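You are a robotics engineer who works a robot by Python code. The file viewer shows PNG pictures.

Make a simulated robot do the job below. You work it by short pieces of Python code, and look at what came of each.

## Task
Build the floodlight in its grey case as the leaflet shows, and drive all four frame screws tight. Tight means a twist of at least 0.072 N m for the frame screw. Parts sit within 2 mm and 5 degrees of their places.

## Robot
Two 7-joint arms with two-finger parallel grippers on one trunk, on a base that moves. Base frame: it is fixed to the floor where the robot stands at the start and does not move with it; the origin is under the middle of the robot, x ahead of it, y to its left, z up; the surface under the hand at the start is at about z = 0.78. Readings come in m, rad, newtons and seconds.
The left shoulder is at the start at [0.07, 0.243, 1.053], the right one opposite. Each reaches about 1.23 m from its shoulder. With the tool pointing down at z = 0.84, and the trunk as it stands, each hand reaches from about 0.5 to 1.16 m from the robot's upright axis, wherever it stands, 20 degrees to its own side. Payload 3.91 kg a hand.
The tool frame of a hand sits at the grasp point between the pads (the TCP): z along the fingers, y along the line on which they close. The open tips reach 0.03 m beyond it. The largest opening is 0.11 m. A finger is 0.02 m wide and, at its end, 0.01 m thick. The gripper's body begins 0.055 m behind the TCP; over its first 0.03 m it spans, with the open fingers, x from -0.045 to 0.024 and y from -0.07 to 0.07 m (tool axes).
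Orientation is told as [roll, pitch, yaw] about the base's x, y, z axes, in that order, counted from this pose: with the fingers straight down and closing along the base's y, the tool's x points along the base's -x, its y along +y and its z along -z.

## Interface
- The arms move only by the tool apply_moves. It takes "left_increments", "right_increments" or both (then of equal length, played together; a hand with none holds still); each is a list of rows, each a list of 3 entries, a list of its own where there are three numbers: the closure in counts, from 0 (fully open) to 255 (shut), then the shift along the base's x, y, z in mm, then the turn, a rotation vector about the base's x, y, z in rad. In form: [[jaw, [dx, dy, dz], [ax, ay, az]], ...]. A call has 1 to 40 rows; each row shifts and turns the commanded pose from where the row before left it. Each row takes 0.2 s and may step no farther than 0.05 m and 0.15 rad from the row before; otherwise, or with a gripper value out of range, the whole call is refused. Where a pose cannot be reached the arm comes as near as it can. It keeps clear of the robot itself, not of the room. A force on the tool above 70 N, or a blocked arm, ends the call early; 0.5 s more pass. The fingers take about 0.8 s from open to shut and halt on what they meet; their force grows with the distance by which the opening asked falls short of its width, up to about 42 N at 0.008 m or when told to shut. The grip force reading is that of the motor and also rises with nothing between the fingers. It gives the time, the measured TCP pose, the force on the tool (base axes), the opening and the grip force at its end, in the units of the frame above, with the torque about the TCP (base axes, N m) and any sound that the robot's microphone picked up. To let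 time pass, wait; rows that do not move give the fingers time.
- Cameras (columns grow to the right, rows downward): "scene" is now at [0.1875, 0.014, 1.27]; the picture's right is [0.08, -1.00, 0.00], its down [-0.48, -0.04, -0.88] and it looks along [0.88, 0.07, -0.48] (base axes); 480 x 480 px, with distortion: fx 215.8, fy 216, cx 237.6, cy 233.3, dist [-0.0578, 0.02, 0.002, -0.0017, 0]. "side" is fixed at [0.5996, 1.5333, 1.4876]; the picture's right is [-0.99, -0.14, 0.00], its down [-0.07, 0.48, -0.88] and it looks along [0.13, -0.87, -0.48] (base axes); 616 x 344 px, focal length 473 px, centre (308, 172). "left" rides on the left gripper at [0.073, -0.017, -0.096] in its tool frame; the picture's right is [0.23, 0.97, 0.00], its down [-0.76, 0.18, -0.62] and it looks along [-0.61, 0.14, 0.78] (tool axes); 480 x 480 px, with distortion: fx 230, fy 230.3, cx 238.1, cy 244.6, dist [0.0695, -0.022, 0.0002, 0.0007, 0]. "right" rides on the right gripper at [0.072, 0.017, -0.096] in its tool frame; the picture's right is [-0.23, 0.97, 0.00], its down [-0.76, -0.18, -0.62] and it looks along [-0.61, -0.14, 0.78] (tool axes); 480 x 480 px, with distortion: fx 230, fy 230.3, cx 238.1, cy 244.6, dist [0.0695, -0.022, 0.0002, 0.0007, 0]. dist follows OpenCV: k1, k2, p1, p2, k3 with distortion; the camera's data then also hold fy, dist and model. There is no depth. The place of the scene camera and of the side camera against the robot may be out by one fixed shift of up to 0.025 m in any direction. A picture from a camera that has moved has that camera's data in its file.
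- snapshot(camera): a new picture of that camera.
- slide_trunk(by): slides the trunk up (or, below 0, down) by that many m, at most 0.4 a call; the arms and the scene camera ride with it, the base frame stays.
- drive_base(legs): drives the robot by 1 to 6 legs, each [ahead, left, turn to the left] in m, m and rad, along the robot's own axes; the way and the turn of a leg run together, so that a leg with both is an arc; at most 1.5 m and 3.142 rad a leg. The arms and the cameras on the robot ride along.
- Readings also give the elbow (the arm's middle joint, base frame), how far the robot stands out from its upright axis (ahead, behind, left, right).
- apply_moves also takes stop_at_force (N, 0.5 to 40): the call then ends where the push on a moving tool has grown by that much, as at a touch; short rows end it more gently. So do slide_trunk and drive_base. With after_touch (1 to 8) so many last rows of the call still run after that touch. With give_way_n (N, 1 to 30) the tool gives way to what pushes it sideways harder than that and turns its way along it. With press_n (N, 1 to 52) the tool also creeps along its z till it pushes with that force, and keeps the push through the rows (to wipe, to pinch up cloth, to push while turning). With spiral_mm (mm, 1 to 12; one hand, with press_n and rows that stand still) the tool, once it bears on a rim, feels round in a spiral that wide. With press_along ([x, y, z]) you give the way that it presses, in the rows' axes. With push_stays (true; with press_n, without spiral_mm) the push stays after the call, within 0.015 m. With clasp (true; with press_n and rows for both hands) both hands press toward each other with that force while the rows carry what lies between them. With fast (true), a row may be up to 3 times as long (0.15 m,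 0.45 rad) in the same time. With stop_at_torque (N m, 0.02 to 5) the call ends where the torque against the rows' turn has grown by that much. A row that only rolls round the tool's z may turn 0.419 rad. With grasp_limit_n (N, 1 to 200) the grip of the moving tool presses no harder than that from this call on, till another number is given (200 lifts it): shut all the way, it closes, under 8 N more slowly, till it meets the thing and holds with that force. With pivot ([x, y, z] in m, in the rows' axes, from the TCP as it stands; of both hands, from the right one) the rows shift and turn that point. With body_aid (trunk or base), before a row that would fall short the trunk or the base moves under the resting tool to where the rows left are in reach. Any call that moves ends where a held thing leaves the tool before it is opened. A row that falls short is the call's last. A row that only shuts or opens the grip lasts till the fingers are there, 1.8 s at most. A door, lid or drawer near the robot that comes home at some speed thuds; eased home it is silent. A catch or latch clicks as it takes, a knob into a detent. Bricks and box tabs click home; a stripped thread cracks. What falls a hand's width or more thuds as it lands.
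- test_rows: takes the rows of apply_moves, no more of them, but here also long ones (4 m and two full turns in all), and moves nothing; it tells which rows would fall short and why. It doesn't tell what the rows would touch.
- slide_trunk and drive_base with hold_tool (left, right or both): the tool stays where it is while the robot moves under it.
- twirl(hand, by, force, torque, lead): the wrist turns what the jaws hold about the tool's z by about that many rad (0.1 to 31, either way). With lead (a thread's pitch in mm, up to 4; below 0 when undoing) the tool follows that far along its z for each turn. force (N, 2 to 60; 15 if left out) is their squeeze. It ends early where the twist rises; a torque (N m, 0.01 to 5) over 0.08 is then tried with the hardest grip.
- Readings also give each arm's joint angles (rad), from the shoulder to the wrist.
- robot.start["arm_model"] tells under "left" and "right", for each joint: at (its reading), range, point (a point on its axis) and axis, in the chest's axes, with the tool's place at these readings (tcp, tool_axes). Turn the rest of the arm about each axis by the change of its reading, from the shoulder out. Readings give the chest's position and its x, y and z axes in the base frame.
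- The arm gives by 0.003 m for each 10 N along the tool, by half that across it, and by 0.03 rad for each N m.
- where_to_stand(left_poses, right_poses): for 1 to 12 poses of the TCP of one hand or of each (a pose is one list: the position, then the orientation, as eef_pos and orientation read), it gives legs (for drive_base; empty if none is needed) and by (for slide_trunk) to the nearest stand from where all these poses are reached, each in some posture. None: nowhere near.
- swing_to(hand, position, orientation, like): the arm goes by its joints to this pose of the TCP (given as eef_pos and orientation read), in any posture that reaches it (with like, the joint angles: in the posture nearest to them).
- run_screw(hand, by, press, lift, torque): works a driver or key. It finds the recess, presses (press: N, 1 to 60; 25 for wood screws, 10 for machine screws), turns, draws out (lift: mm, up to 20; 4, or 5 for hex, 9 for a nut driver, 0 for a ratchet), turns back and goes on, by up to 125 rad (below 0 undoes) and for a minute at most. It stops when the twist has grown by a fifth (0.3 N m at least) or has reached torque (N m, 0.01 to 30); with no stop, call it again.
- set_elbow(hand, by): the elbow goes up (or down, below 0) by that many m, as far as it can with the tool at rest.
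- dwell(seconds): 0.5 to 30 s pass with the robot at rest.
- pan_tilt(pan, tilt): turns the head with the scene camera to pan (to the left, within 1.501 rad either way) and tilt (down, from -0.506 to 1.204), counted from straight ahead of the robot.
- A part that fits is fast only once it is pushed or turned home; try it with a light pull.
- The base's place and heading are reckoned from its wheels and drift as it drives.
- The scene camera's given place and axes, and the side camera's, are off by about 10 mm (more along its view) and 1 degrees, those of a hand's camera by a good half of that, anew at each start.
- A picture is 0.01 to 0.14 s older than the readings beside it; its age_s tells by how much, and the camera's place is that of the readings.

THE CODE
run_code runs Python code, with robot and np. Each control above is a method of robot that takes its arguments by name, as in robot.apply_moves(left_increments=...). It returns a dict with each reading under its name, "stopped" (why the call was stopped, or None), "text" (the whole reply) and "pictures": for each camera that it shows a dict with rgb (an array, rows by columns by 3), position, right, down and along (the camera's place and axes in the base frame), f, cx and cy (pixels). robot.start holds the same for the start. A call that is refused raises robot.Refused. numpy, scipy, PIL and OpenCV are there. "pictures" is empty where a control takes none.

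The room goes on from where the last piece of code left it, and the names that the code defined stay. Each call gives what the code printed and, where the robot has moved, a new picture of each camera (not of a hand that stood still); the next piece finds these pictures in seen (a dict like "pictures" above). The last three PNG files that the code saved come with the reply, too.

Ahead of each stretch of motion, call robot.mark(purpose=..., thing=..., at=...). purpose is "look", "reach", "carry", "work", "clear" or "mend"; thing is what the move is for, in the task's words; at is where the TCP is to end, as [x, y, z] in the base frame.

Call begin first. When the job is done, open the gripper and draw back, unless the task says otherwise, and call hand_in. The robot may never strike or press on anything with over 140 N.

Request:
begin()

```text
The code runs in /workdir/runs/start0.
time: 0.0
left_eef_pos: [0.6105, 0.5146, 1.0983]
left_orientation: [0.002, 0.0, 0.0]
left_ft_force: [0.0, 0.4, 0.2]
left_ft_torque: [-0.03, 0.02, 0.01]
left_width: 0.1099
left_grasp_force: 0.0
left_joint angles: [1.592, 1.337, -1.101, 1.963, 1.77, -2.014, 0.672]
left_elbow: [0.2272, 0.7619, 1.0723]
right_eef_pos: [0.7399, 0.0197, 1.0403]
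right_orientation: [-0.002, 0.001, 0.0]
right_ft_force: [0.0, -0.3, 0.3]
right_ft_torque: [0.02, 0.01, -0.03]
right_width: 0.1103
right_grasp_force: 0.1
right_joint angles: [1.553, 0.41, -1.196, 1.731, -1.534, 1.932, -1.819]
right_elbow: [0.5814, -0.43, 1.0568]
trunk travel left (down, up): [-0.498, 0.442]
robot x, y, heading: [0.0018, -0.0004, 0.002]
stands out: [0.795, 0.27, 0.853, 0.511]
chest position: [0.0096, 0.0038, 1.0517]
chest axes: [[1.0, 0.0, -0.0089], [0.0, 1.0, -0.0034], [0.0089, 0.0034, 1.0]]
head pan, tilt: [0.075, 0.489]
at 0 s; pictures: scene, right, left, side
```

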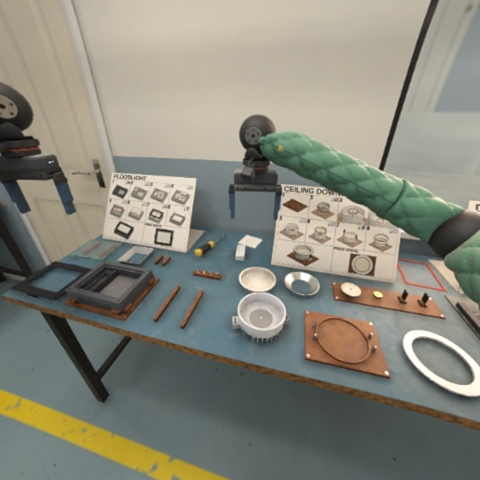

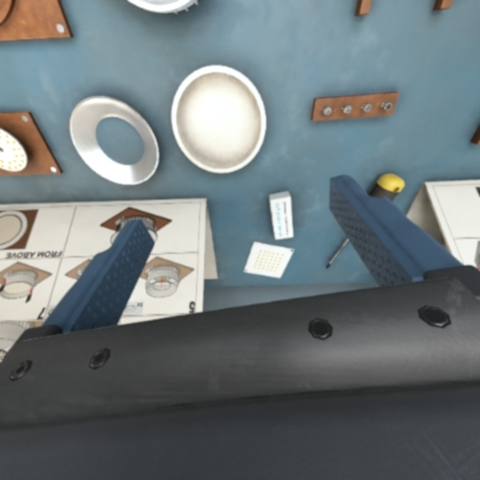

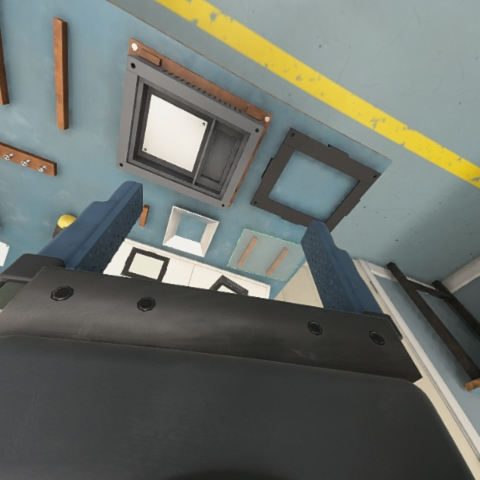

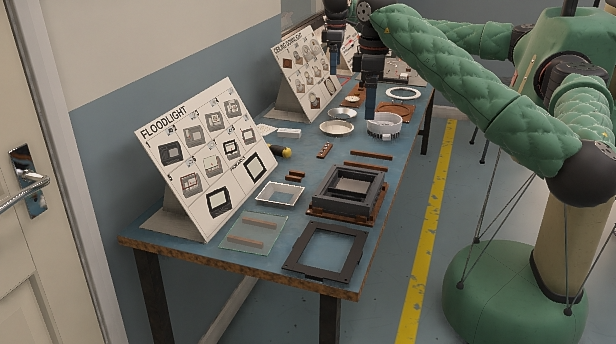

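```python
from PIL import Image
import cv2, os
print(os.getcwd())
print(robot.start.keys())
P=robot.start['pictures']
for k,v in P.items():
    print(k,{a:(b if a!='rgb' else b.shape) for a,b in v.items()})
def crop(pic,box,scale,name):
    im=Image.fromarray(pic['rgb']).crop(box)
    im=im.resize((int(im.width*scale),int(im.height*scale)),Image.LANCZOS); im.save(name)
crop(P['scene'],(90,160,210,260),8,'a.png')
crop(P['side'],(125,70,290,250),6,'b.png')
crop(P['scene'],(0,220,280,350),4,'c.png')
print(robot.start['arm_model'])
```

```text
/workdir/runs/start0
dict_keys(['stopped', 'text', 'time', 'left_eef_pos', 'left_orientation', 'left_ft_force', 'left_ft_torque', 'left_width', 'left_grasp_force', 'left_joint angles', 'left_elbow', 'right_eef_pos', 'right_orientation', 'right_ft_force', 'right_ft_torque', 'right_width', 'right_grasp_force', 'right_joint angles', 'right_elbow', 'trunk travel left (down, up)', 'robot x, y, heading', 'stands out', 'chest position', 'chest axes', 'head pan, tilt', 'pictures', 'arm_model'])
scene {'position': array([0.1875, 0.014 , 1.27  ]), 'right': array([ 0.0757, -0.9971,  0.0028]), 'down': array([-0.4763, -0.0386, -0.8785]), 'along': array([ 0.876 ,  0.0652, -0.4778]), 'f': 215.8, 'cx': 237.6, 'cy': 233.3, 'fy': 216.0, 'dist': array([-0.0578,  0.02  ,  0.002 , -0.0017,  0.    ]), 'model': 'radial', 'age_s': 0.032, 'rgb': (480, 480, 3)}
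right {'position': array([0.6668, 0.0383, 1.1352]), 'right': array([ 0.2281,  0.9736, -0.0017]), 'down': array([ 0.7614, -0.1772,  0.6236]), 'along': array([ 0.6068, -0.1436, -0.7818]), 'f': 230.0, 'cx': 238.1, 'cy': 244.6, 'fy': 230.3, 'dist': array([ 0.0695, -0.022 ,  0.0002,  0.0007,  0.    ]), 'model': 'radial', 'age_s': 0.024, 'rgb': (480, 480, 3)}
left {'position': array([0.5374, 0.496 , 1.1924]), 'right': array([-2.269e-01,  9.739e-01, -9.000e-04]), 'down': array([0.763 , 0.1783, 0.6213]), 'along': array([ 0.6053,  0.1404, -0.7836]), 'f': 230.0, 'cx': 238.1, 'cy': 244.6, 'fy': 230.3, 'dist': array([ 0.0695, -0.022 ,  0.0002,  0.0007,  0.    ]), 'model': 'radial', 'age_s': 0.033, 'rgb': (480, 480, 3)}
side {'position': array([0.5996, 1.5333, 1.4876]), 'right': array([-0.9897, -0.1432,  0.    ]), 'down': array([-0.0693,  0.4791, -0.875 ]), 'along': array([ 0.1253, -0.866 , -0.4841]), 'f': 472.6, 'cx': 308.0, 'cy': 172.0, 'age_s': 0.111, 'rgb': (344, 616, 3)}
{'left': {'at': [1.59261, 1.33622, -1.10183, 1.9628, 1.76907, -2.01428, 0.67178], 'range': [[-1.15192, 2.96706], [-0.40143, 2.56563], [-2.56563, 2.56563], [0.03491, 2.51327], [-2.86234, 2.86234], [-2.00713, 2.00713], [-3.00197, 3.00197]], 'point': [[0.0606, 0.1522, 0.0018], [0.0606, 0.2389, 0.0021], [0.0983, 0.3967, 0.0038], [0.2179, 0.7571, 0.0255], [0.3498, 0.6973, 0.1025], [0.5873, 0.5056, 0.251], [0.5883, 0.5059, 0.196]], 'axis': [[0.0, -1.0, -0.0034], [-0.0307, -0.0034, 0.9995], [-0.2323, -0.9726, -0.0105], [0.4667, -0.102, -0.8785], [-0.6998, 0.5647, -0.4374], [-0.6221, -0.7828, -0.0154], [-0.0168, -0.0064, 0.9998]], 'slides': [False, False, False, False, False, False, False], 'tcp': [0.5905, 0.5068, 0.061], 'tool_axes': [[-0.9999, -0.0001, -0.0168], [-0.0002, 1.0, 0.0064], [0.0168, 0.0064, -0.9998]]}, 'right':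 {'at': [1.55387, 0.41085, -1.1959, 1.73119, -1.53345, 1.93243, -1.81846], 'range': [[-1.15192, 2.96706], [-0.40143, 2.56563], [-2.56563, 2.56563], [0.03491, 2.51327], [-2.86234, 2.86234], [-2.00713, 2.00713], [-3.00197, 3.00197]], 'point': [[0.0606, -0.1595, 0.0007], [0.0606, -0.2461, 0.0004], [0.2093, -0.3109, -0.001], [0.5703, -0.4305, 0.0093], [0.6418, -0.2956, 0.0691], [0.7176, 0.0115, 0.1923], [0.7185, 0.0118, 0.1373]], 'axis': [[0.0, -1.0, -0.0034], [-0.0081, 0.0034, -1.0], [0.9167, -0.3994, -0.0088], [-0.1388, -0.3389, 0.9305], [0.2234, 0.9047, 0.3628], [-0.9693, 0.2454, -0.0151], [0.017, 0.0057, -0.9998]], 'slides': [False, False, False, False, False, False, False], 'tcp': [0.7208, 0.0126, 0.0023], 'tool_axes': [[-0.9999, 0.0002, -0.017], [0.0001, 1.0, 0.0057], [0.017, 0.0057, -0.9998]]}}
at 0 s; pictures: a.png, b.png, c.png
```

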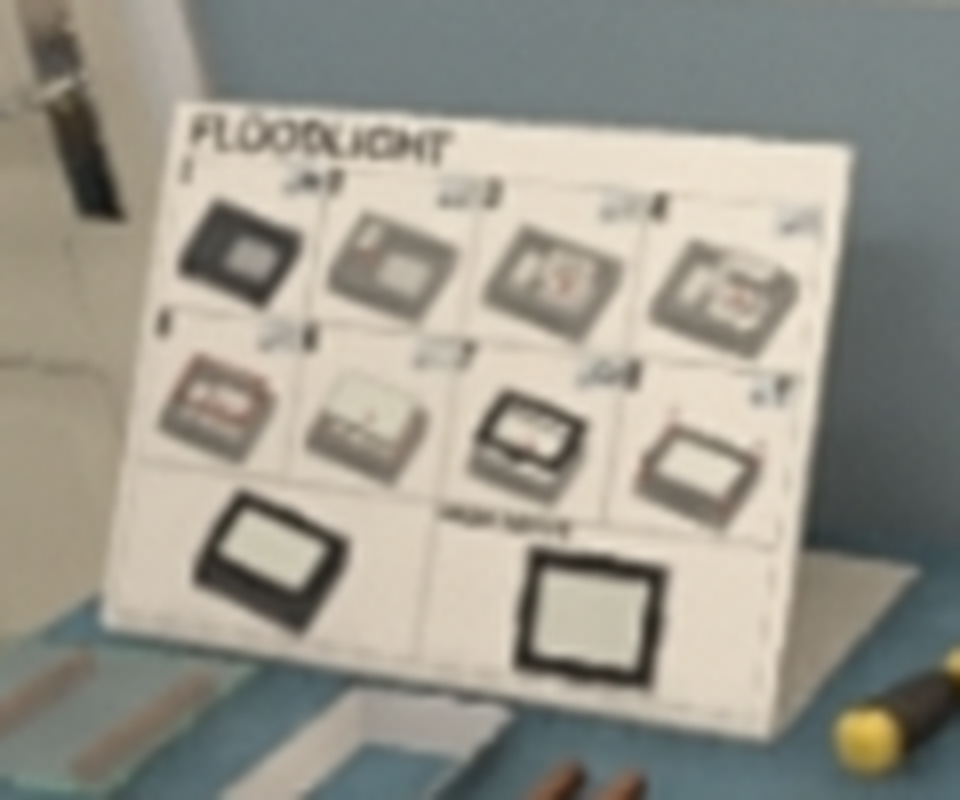

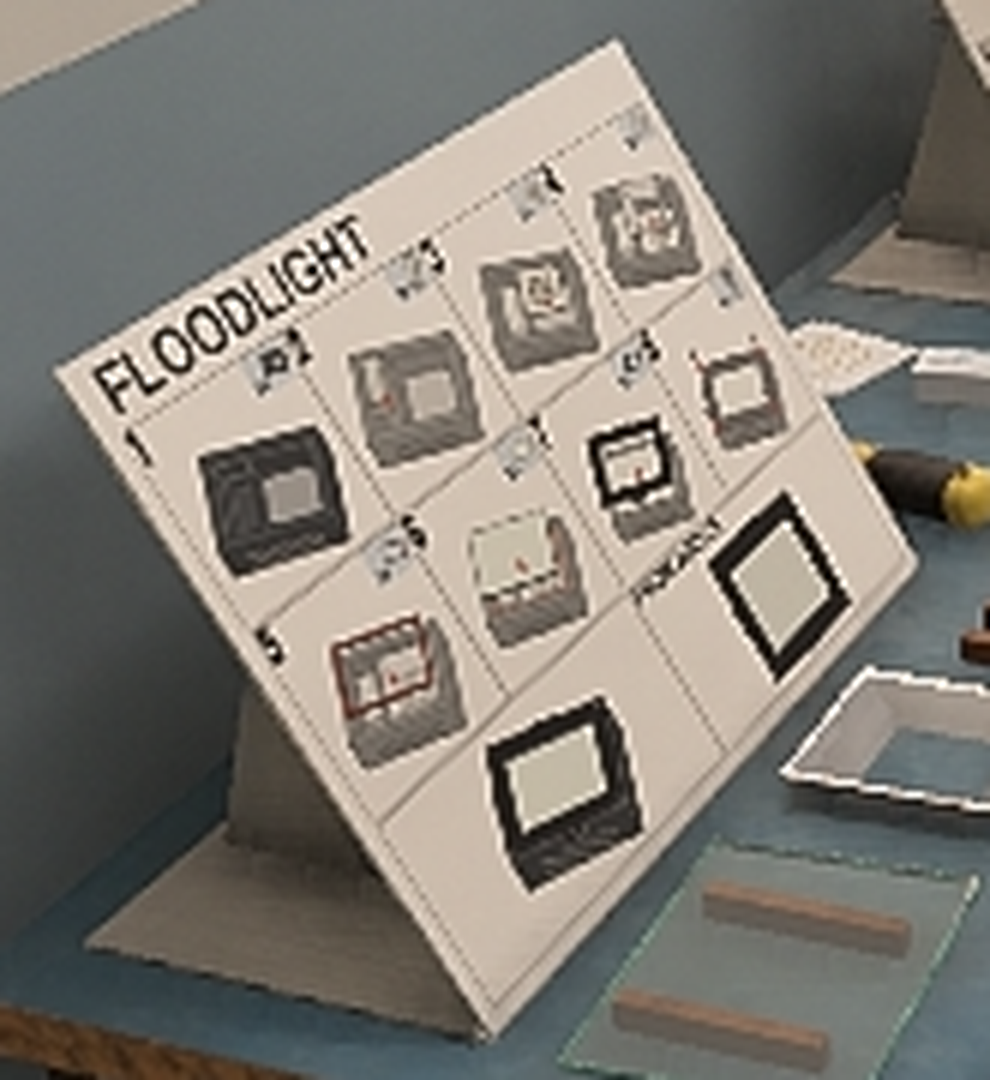

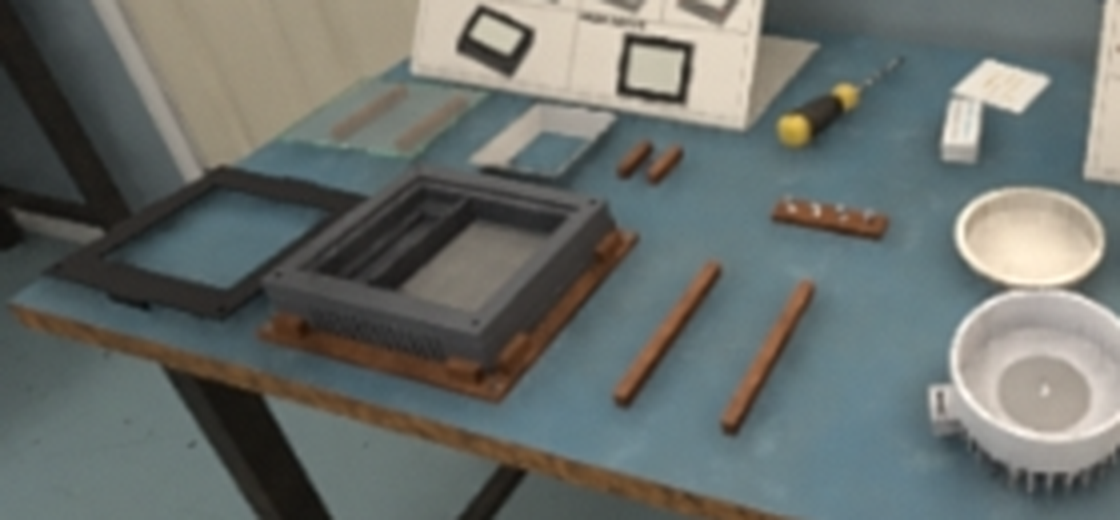

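```python
crop(P['scene'],(280,170,480,410),5,'a.png')
crop(P['left'],(100,20,400,310),4,'b.png')
crop(P['right'],(220,70,440,290),5,'c.png')
```

```text
at 0 s; pictures: a.png, b.png, c.png
```

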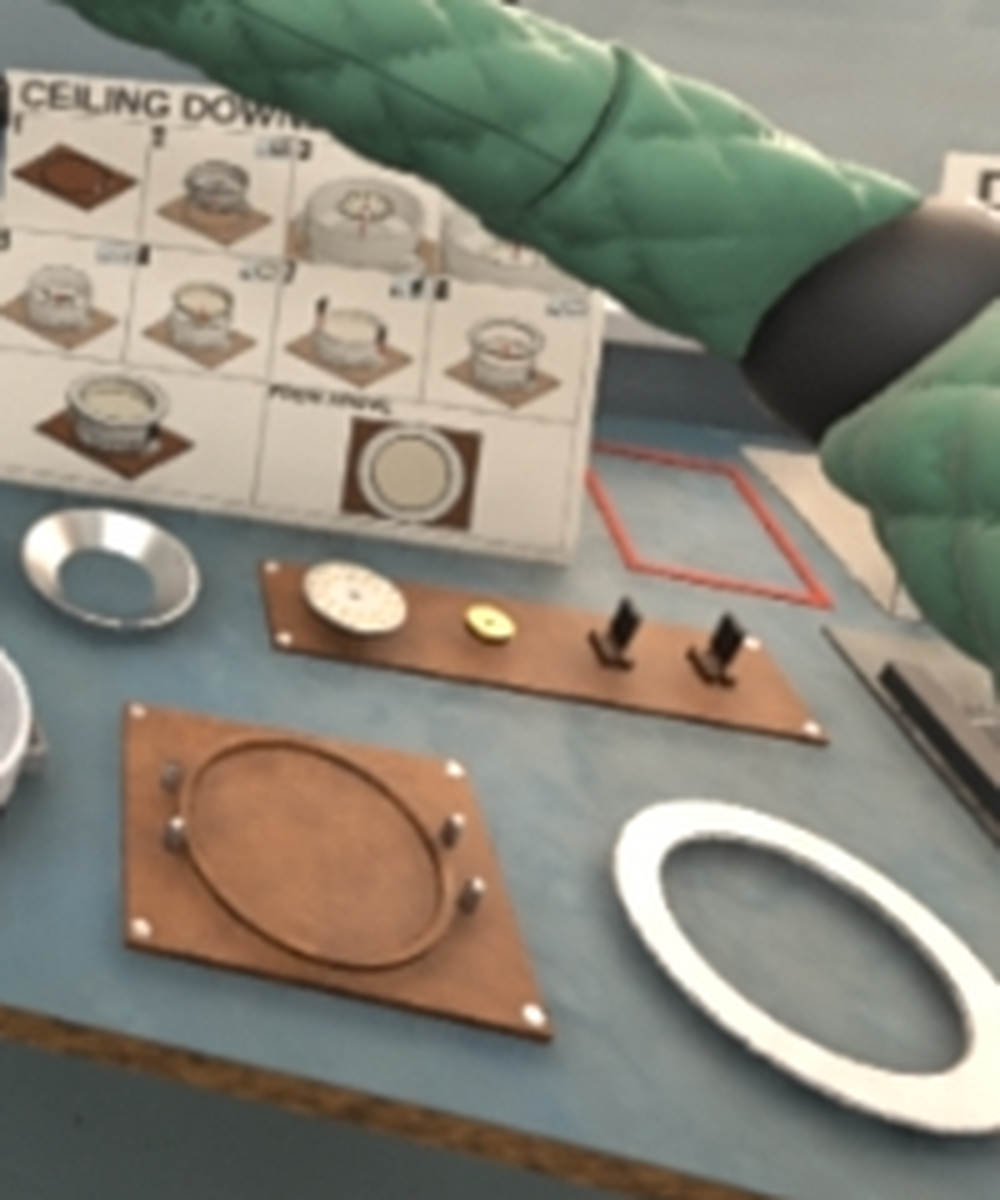

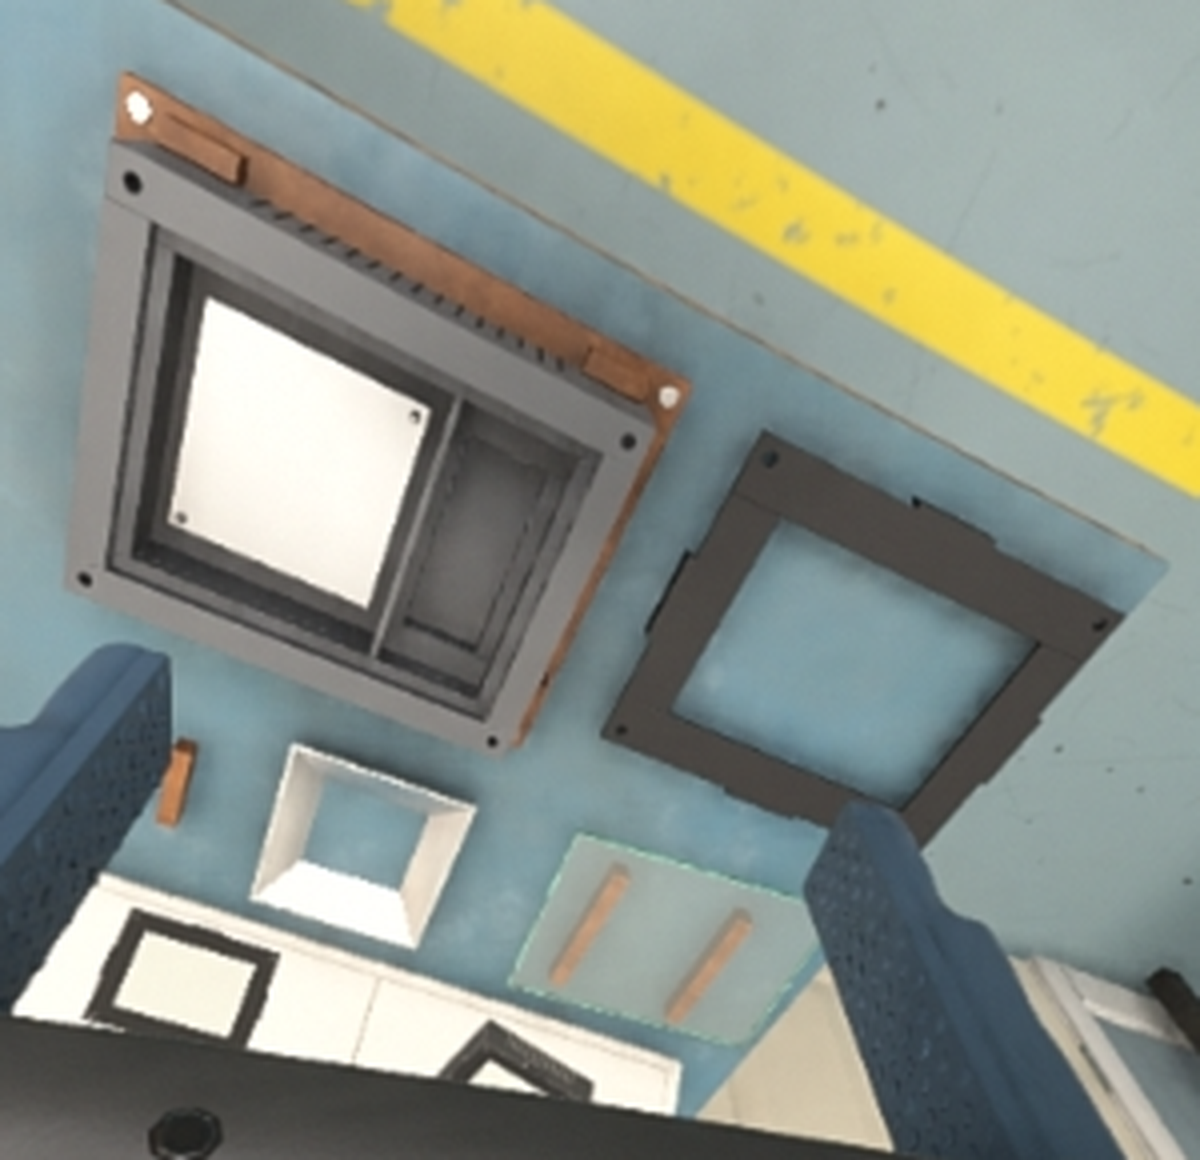

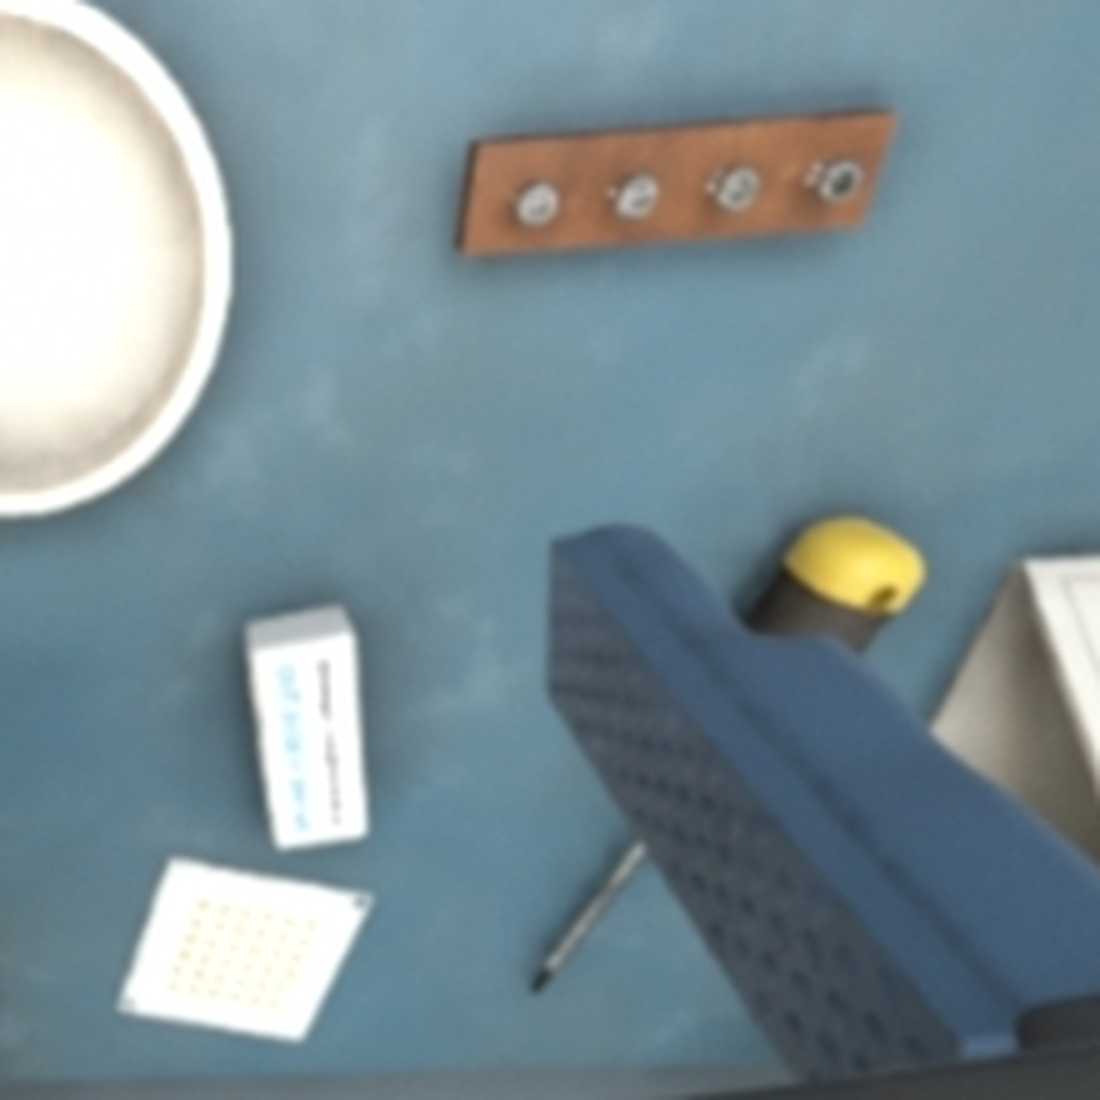

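```python
crop(P['side'],(200,140,410,310),6,'a.png')
crop(P['side'],(250,10,450,170),6,'b.png')
```

```text
at 0 s; pictures: a.png, b.png
```

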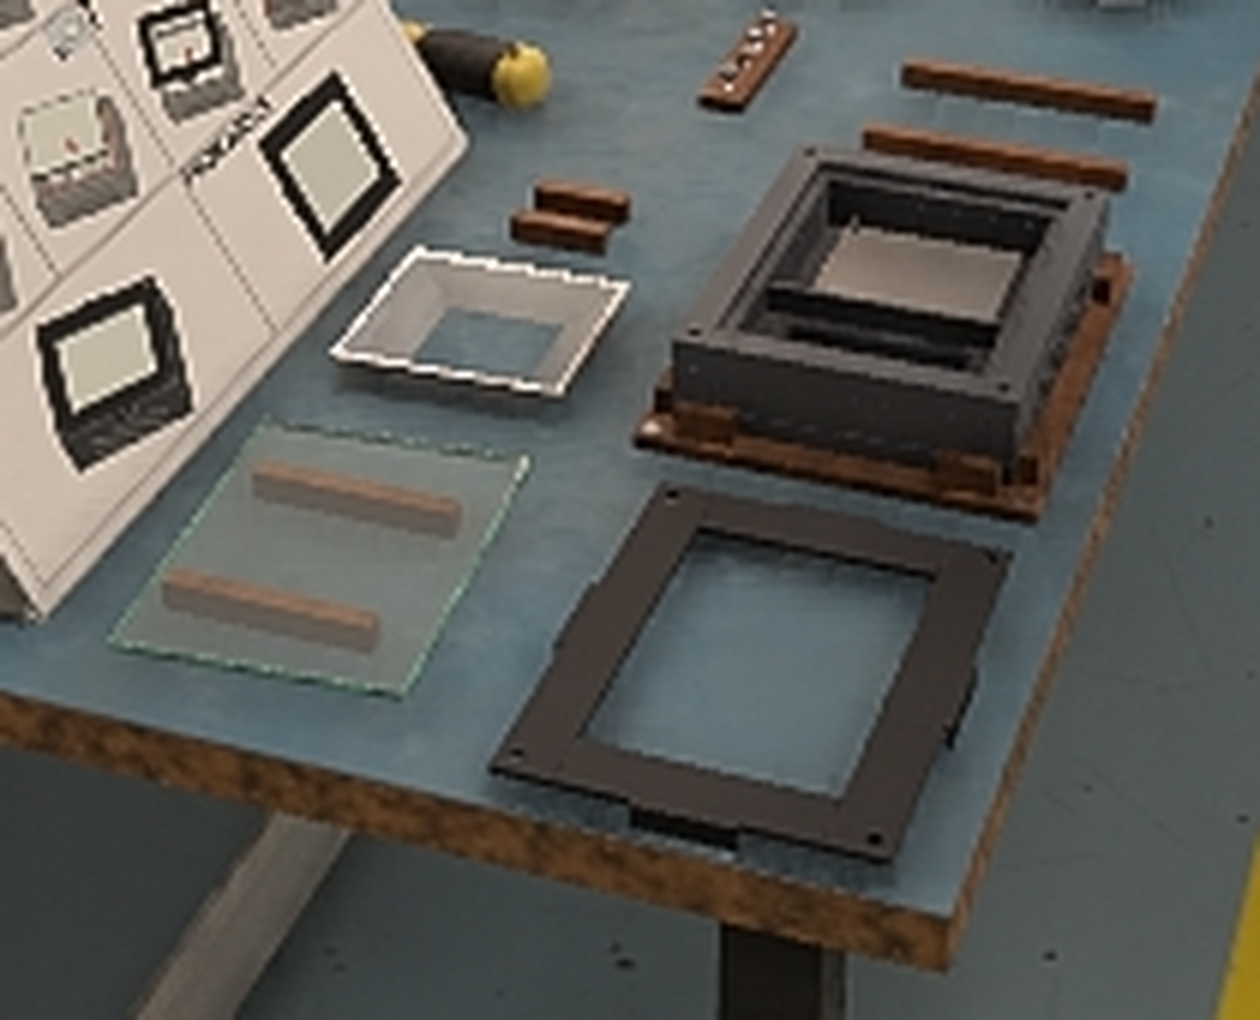

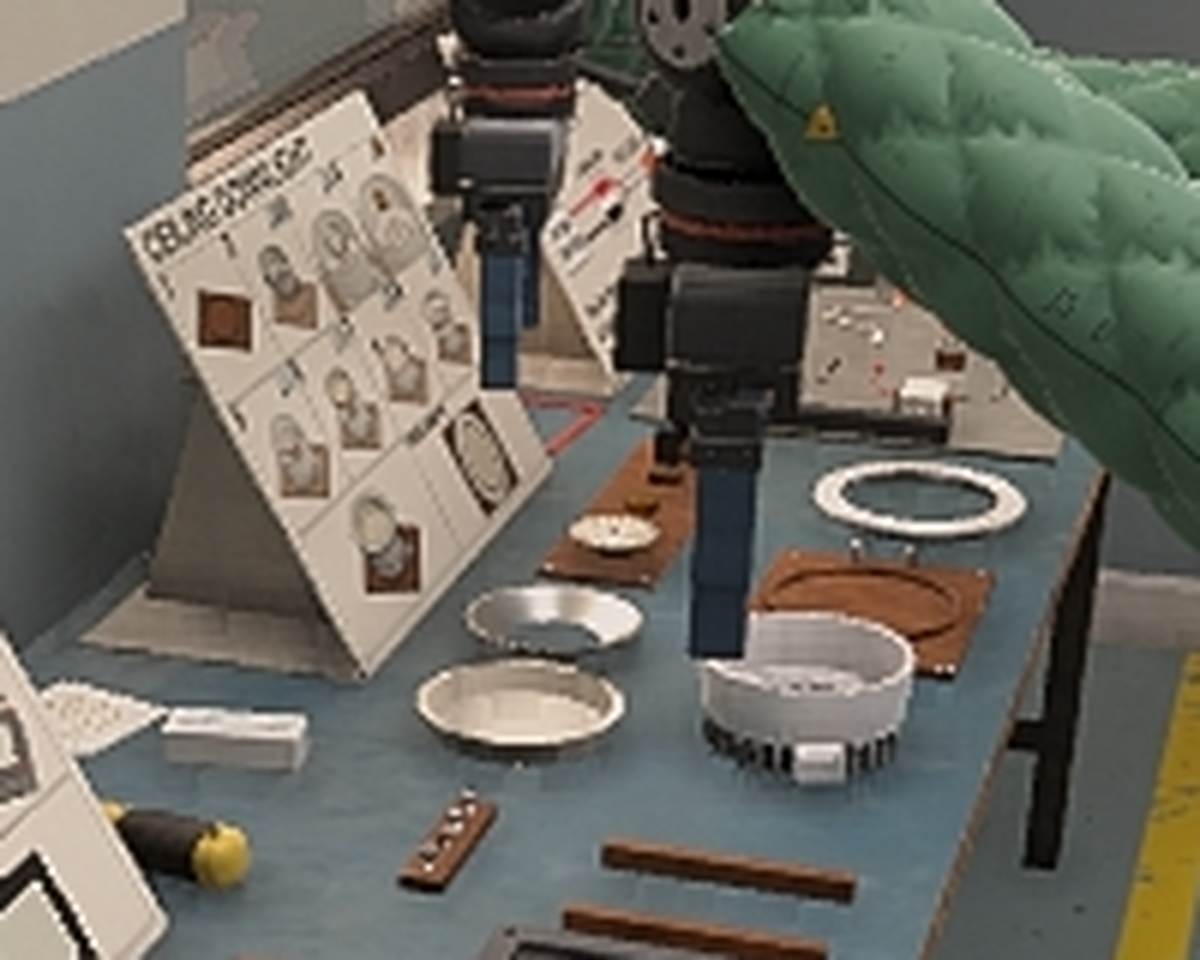

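```python
from scipy.spatial.transform import Rotation as Rot
np.set_printoptions(precision=4,suppress=True,linewidth=160)
def K(p):
    return np.array([[p['f'],0,p['cx']],[0,p.get('fy',p['f']),p['cy']],[0,0,1.]]), np.array(p.get('dist',np.zeros(5)),float)
def Rc(p):
    M=np.array([p['right'],p['down'],p['along']],float).T
    u,s,vt=np.linalg.svd(M); return u@vt
def ray(p,uv):
    k,d=K(p)
    n=cv2.undistortPointsIter(np.array([[uv]],float),k,d,None,None,(3,50,1e-9))[0,0]
    v=Rc(p)@np.array([n[0],n[1],1]); return v/np.linalg.norm(v)
def onz(p,uv,z):
    v=ray(p,uv); o=np.array(p['position']); return o+v*(z-o[2])/v[2]
def proj(p,X):
    k,d=K(p); X=np.atleast_2d(np.array(X,float))
    c=(X-np.array(p['position']))@Rc(p)
    return cv2.projectPoints(c,np.zeros(3),np.zeros(3),k,d)[0][:,0]
def tri(obs):
    A=np.zeros((3,3));b=np.zeros(3)
    for p,uv in obs:
        v=ray(p,uv);M=np.eye(3)-np.outer(v,v);A+=M;b+=M@np.array(p['position'])
    X=np.linalg.solve(A,b)
    return X,[np.round(proj(p,X)[0]-uv,1) for p,uv in obs]
def un(box,s,xy): return (box[0]+xy[0]/s-0.5,box[1]+xy[1]/s-0.5)
L=lambda x,y:un((100,20),4,(x,y)); Rr=lambda x,y:un((220,70),5,(x,y)); S=lambda x,y:un((0,220),4,(x,y)); Sd=lambda x,y:un((200,140),6,(x,y)); S2=lambda x,y:un((280,170),5,(x,y))
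print('case holes')
for l,s,sd in [((132,181),(475,322),(1089,196)),((628,441),(279,274),(1004,386)),((492,741),(417,172),(694,331)),((85,579),(594,202),(810,152))]:
    print(tri([(P['left'],L(*l)),(P['scene'],S(*s)),(P['side'],Sd(*sd))]))
print('frame holes')
for l,sd in [((769,458),(993,556)),((1100,625),(875,838)),((621,730),(671,495))]:
    print(tri([(P['left'],L(*l)),(P['side'],Sd(*sd))]))
print('glass')
for l,sd in [((579,833),(529,458)),((511,984),(264,422)),((745,1045),(110,641))]:
    print(tri([(P['left'],L(*l)),(P['side'],Sd(*sd))]))
print('refl')
for l,sd in [((294,745),(630,284)),((476,806),(560,392)),((415,947),(332,353)),((251,899),(417,250))]:
    print(tri([(P['left'],L(*l)),(P['side'],Sd(*sd))]))
print('table corner',tri([(P['left'],L(1168,565)),(P['side'],Sd(950,917)),(P['scene'],S(10,303))]))
print('gasket',[onz(P['scene'],S2(*q),0.78) for q in [(632,568),(832,606),(735,466)]])
print('board',[onz(P['right'],Rr(*q),0.78) for q in [(172,859),(374,895),(301,1040),(118,1008)]])
print('driver',[onz(P['right'],Rr(*q),0.80) for q in [(248,648),(354,629),(368,835),(279,850)]])
print('screws',[onz(P['right'],Rr(*q),0.795) for q in [(537,204),(637,196),(738,188),(841,180)]])
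print('sd',onz(P['right'],Rr(535,990),0.785),onz(P['right'],Rr(870,540),0.795))
print('leaflet',[onz(P['scene'],S(*q),0.78) for q in [(412,72),(746,128),(820,44)]])
```

```text
case holes
(array([0.5707, 0.3679, 0.8454]), [array([-9.7, -6.6]), array([-3.4,  0.3]), array([-2.8,  1.8])])
(array([0.6018, 0.5319, 0.8469]), [array([-3.1, -3.5]), array([-2.3, -0.2]), array([-2.2,  0.6])])
(array([0.7295, 0.5078, 0.8454]), [array([-3.2,  0.2]), array([-1.4, -0.4]), array([-0. ,  1.3])])
(array([0.6992, 0.3426, 0.8453]), [array([-8.2, -0.5]), array([-2.7,  0.5]), array([-1.4,  1.8])])
frame holes
(array([0.6011, 0.5956, 0.8096]), [array([ 1.5, -3.5]), array([-2. , -0.5])])
(array([0.6352, 0.7595, 0.8017]), [array([ 1.5, -2.3]), array([-1.8, -0.6])])
(array([0.7298, 0.572 , 0.8082]), [array([-0.1,  0.3]), array([0.2, 0.1])])
glass
(array([0.7887, 0.5656, 0.8147]), [array([-0.6,  1.5]), array([1. , 0.8])])
(array([0.9048, 0.5533, 0.8109]), [array([-1. ,  2.4]), array([1.6, 1.7])])
(array([0.9253, 0.7036, 0.8073]), [array([-0.8,  2.2]), array([1.8, 1.7])])
refl
(array([0.7675, 0.4266, 0.8199]), [array([-0.5,  1.3]), array([0.7, 0.6])])
(array([0.7848, 0.513 , 0.8143]), [array([-0.6,  1.4]), array([0.9, 0.7])])
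(array([0.889 , 0.4957, 0.8112]), [array([-1.1,  2.5]), array([1.6, 1.6])])
(array([0.8699, 0.4081, 0.816 ]), [array([-1.1,  2.4]), array([1.3, 1.4])])
table corner (array([0.6086, 0.7809, 0.7888]), [array([ 2.4, -2.9]), array([-2.7, -1. ]), array([-0.2,  0.4])])
gasket [array([ 0.7783, -0.5229,  0.78  ]), array([ 0.7492, -0.6367,  0.78  ]), array([ 0.9074, -0.6811,  0.78  ])]
board [array([0.9415, 0.005 , 0.78  ]), array([0.9776, 0.0798, 0.78  ]), array([1.0542, 0.0417, 0.78  ]), array([ 1.0166, -0.0331,  0.78  ])]
driver [array([0.8475, 0.0464, 0.8   ]), array([0.8487, 0.0799, 0.8   ]), array([0.9313, 0.0777, 0.8   ]), array([0.9308, 0.0457, 0.8   ])]
screws [array([0.7447, 0.1348, 0.795 ]), array([0.7491, 0.1589, 0.795 ]), array([0.7535, 0.1829, 0.795 ]), array([0.758 , 0.2071, 0.795 ])]
sd [1.04   0.1399 0.785 ] [0.8586 0.2314 0.795 ]
leaflet [array([0.996 , 0.7046, 0.78  ]), array([0.9126, 0.2808, 0.78  ]), array([1.1014, 0.2436, 0.78  ])]
at 0 s; pictures: none, as the robot has not moved
```

```python
import pickle
from PIL import ImageDraw
PIC={}
def snap(cam,name=None,n=4):
    rs=[robot.snapshot(camera=cam) for i in range(n)]
    ps=[r['pictures'][cam] for r in rs]
    p=dict(ps[-1]); p['rgbf']=np.mean([q['rgb'].astype(np.float32) for q in ps],0); p['rgb']=np.round(p['rgbf']).astype(np.uint8); p['cam']=cam
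    p['read']={k:v for k,v in rs[-1].items() if k!='pictures'}
    if name: PIC[name]=p
    return p
for c in ['left','right','scene','side']:
    p=snap(c,c[0:2]+'0')
print(p['read'])
TH=np.radians(-10.6)
def top(p,c,z,half,res,name=None,th=None,grid=0.01,gamma=1.0):
    th=TH if th is None else th
    u=np.array([np.cos(th),np.sin(th),0]);v=np.array([-np.sin(th),np.cos(th),0])
    hu,hv=(half,half) if np.isscalar(half) else half
    nu=int(2*hu/res);nv=int(2*hv/res)
    a=hu-(np.arange(nu)+.5)*res;b=hv-(np.arange(nv)+.5)*res
    X=np.array([c[0],c[1],z])+a[:,None,None]*u+b[None,:,None]*v
    uv=projf(p,X.reshape(-1,3)).reshape(nu,nv,2).astype(np.float32)
    im=cv2.remap(p['rgb'],uv[...,0],uv[...,1],cv2.INTER_CUBIC)
    im=(255*(im/255.)**gamma).astype(np.uint8)
    I=Image.fromarray(im);d=ImageDraw.Draw(I)
    if grid:
        for k in range(-int(hv/grid),int(hv/grid)+1):
            x=(hv-k*grid)/res; d.line([(x,0),(x,8)],fill='red'); d.text((x-6,10),str(int(round(k*grid*1000))),fill='red')
        for k in range(-int(hu/grid),int(hu/grid)+1):
            y=(hu-k*grid)/res; d.line([(0,y),(8,y)],fill='red'); d.text((10,y-5),str(int(round(k*grid*1000))),fill='red')
            for j in range(-int(hv/grid),int(hv/grid)+1):
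                x=(hv-j*grid)/res; d.point([(x,y),(x+1,y),(x,y+1),(x-1,y),(x,y-1)],fill='red')
    if name: I.save(name)
    return im
def projf(p,X):
    k,d=K(p); X=np.atleast_2d(np.array(X,float))
    c=(X-np.array(p['position']))@Rc(p)
    x=c[:,0]/c[:,2];y=c[:,1]/c[:,2];r2=x*x+y*y
    f=1+d[0]*r2+d[1]*r2*r2
    xd=x*f+2*d[2]*x*y+d[3]*(r2+2*x*x); yd=y*f+d[2]*(r2+2*y*y)+2*d[3]*x*y
    return np.stack([k[0,0]*xd+k[0,2],k[1,1]*yd+k[1,2]],1)
proj=projf
for z in (0.825,0.835):
    H=np.array([onz(PIC['le0'],L(*l),z) for l in [(132,181),(628,441),(492,741),(85,579)]]); print(z,H,np.linalg.norm(H-np.roll(H,1,0),axis=1),H.mean(0))
top(PIC['le0'],H.mean(0),0.83,(0.1,0.12),0.0002,'a.png',gamma=0.7)
top(PIC['le0'],(0.86,0.56),0.795,(0.1,0.2),0.0003,'b.png')
top(PIC['si0'],(0.86,0.54),0.80,(0.1,0.2),0.0003,'c.png')
```

```text
{'stopped': None, 'text': 'taken', 'taken': ''}
0.825 [[0.5762 0.3713 0.825 ]
 [0.6092 0.5396 0.825 ]
 [0.739  0.514  0.825 ]
 [0.7065 0.3457 0.825 ]] [0.1327 0.1716 0.1323 0.1714] [0.6577 0.4426 0.825 ]
0.835 [[0.5752 0.3747 0.835 ]
 [0.6073 0.5385 0.835 ]
 [0.7336 0.5135 0.835 ]
 [0.7019 0.3498 0.835 ]] [0.1291 0.1669 0.1287 0.1667] [0.6545 0.4441 0.835 ]
at 0 s; pictures: a.png, b.png, c.png
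```

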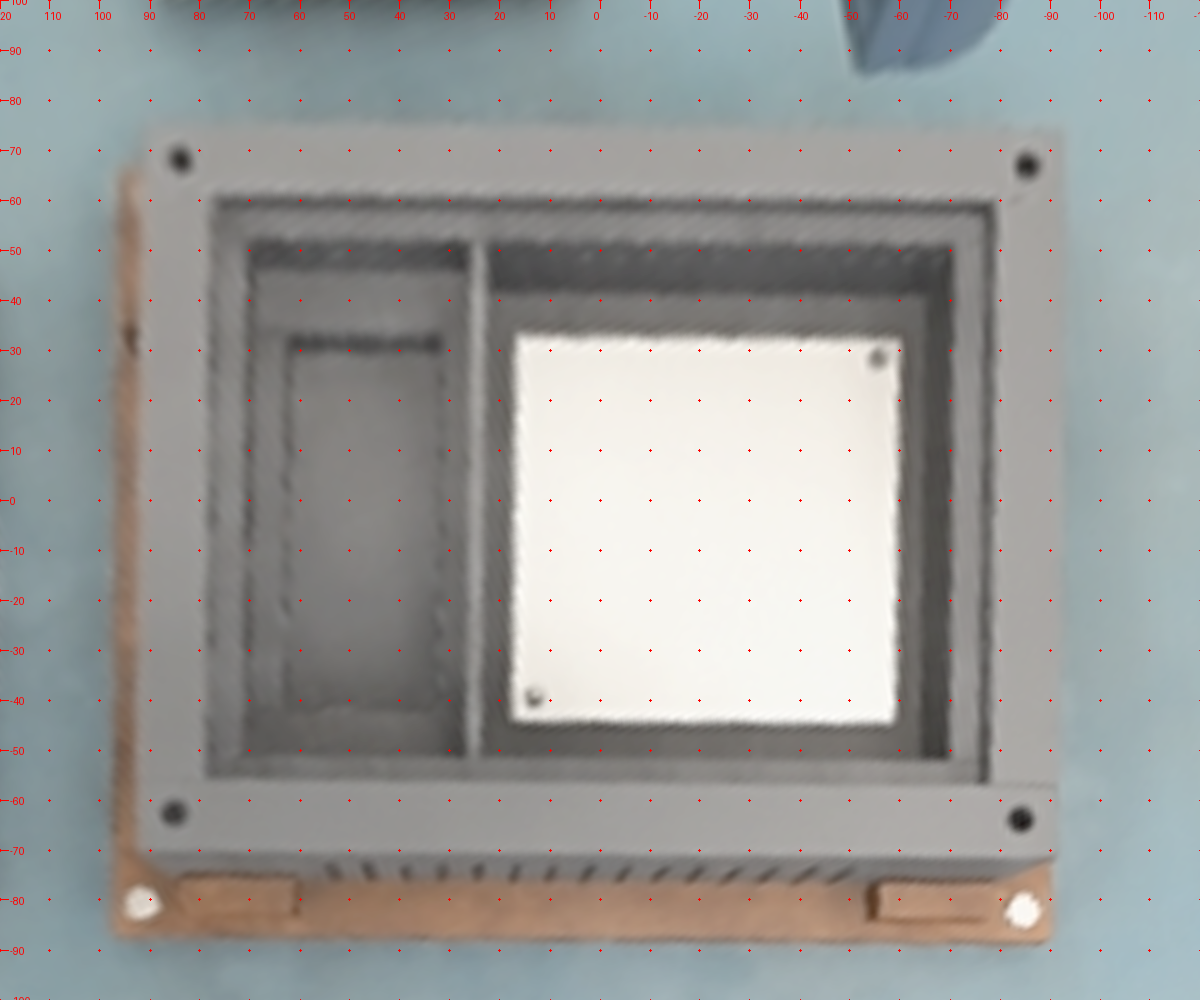

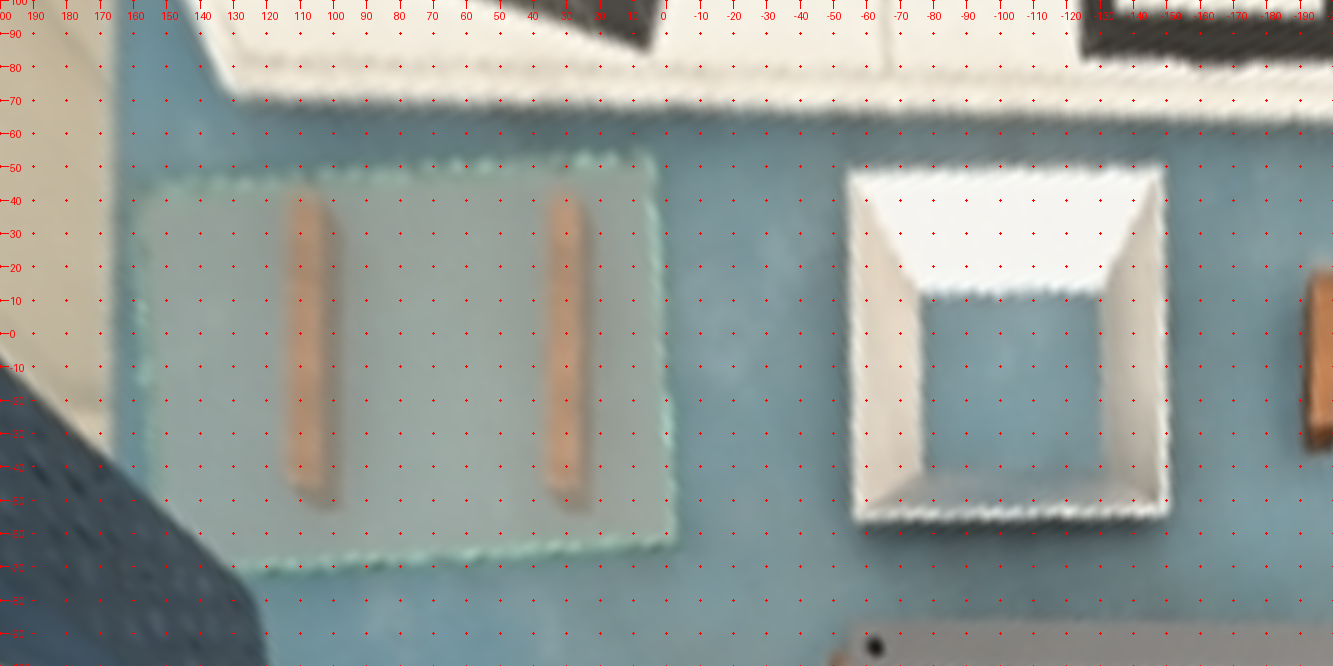

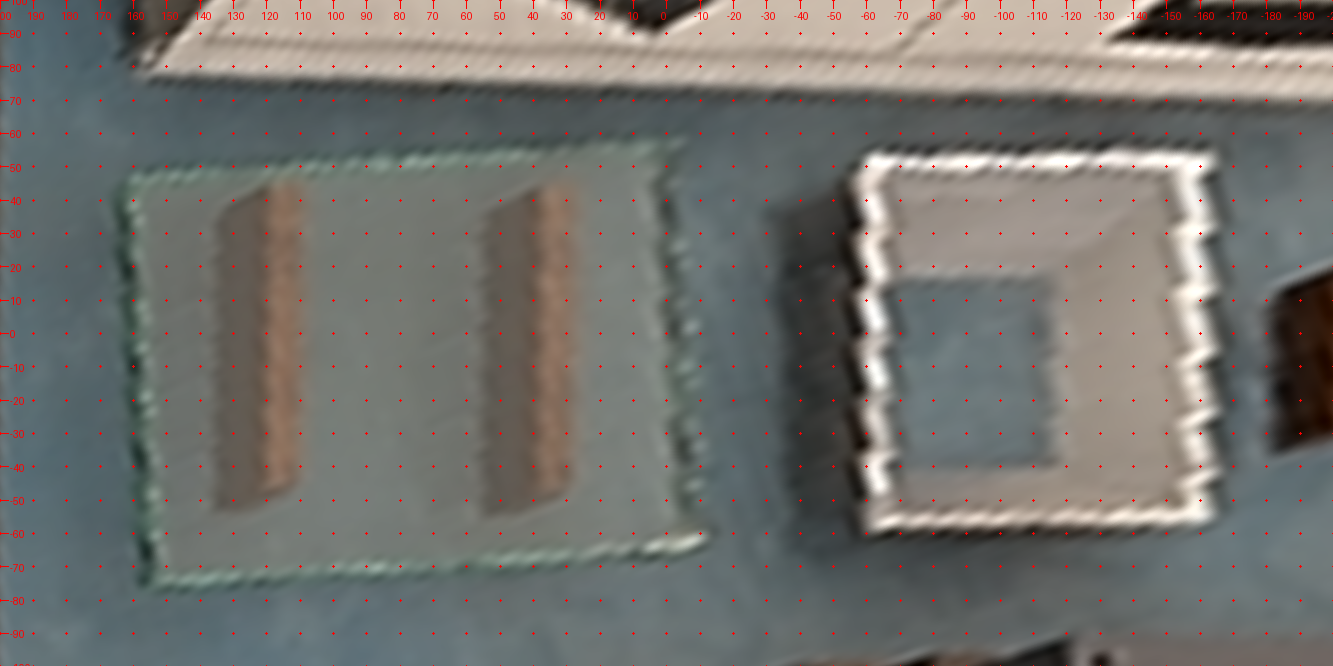

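```python
crop(PIC['sc0'],(220,150,290,230),12,'a.png')
crop(PIC['sc0'],(0,130,90,230),10,'b.png')
crop(PIC['le0'],(20,160,400,330),3.6,'c.png')
yaw=TH
print(robot.where_to_stand(left_poses=[[0.89,0.06,0.83,0,0,-np.pi/2],[1.0,0.02,0.81,0,0,-0.45],[0.66,0.49,0.84,0,0,TH-np.pi/2],[0.83,0.46,0.82,0,0,TH],[0.68,0.68,0.82,0,0,TH],[0.88,0.73,0.82,0,0,TH-np.pi/2]],
  right_poses=[[0.82,-0.6,0.81,0,0,0],[0.64,0.36,0.86,0,0,TH+np.pi/2],[0.85,0.55,0.82,0,0,TH+np.pi/2]]))
```

```text
{'stopped': None, 'text': 'legs: [[0.225, 0.075, 0.0], [0.0, 0.0, 0.262]]\nby: 0.0', 'legs': [[0.225, 0.075, 0.0], [0.0, 0.0, 0.262]], 'by': 0.0, 'pictures': {}}
at 0 s; pictures: scene, side, a.png, b.png, c.png
```

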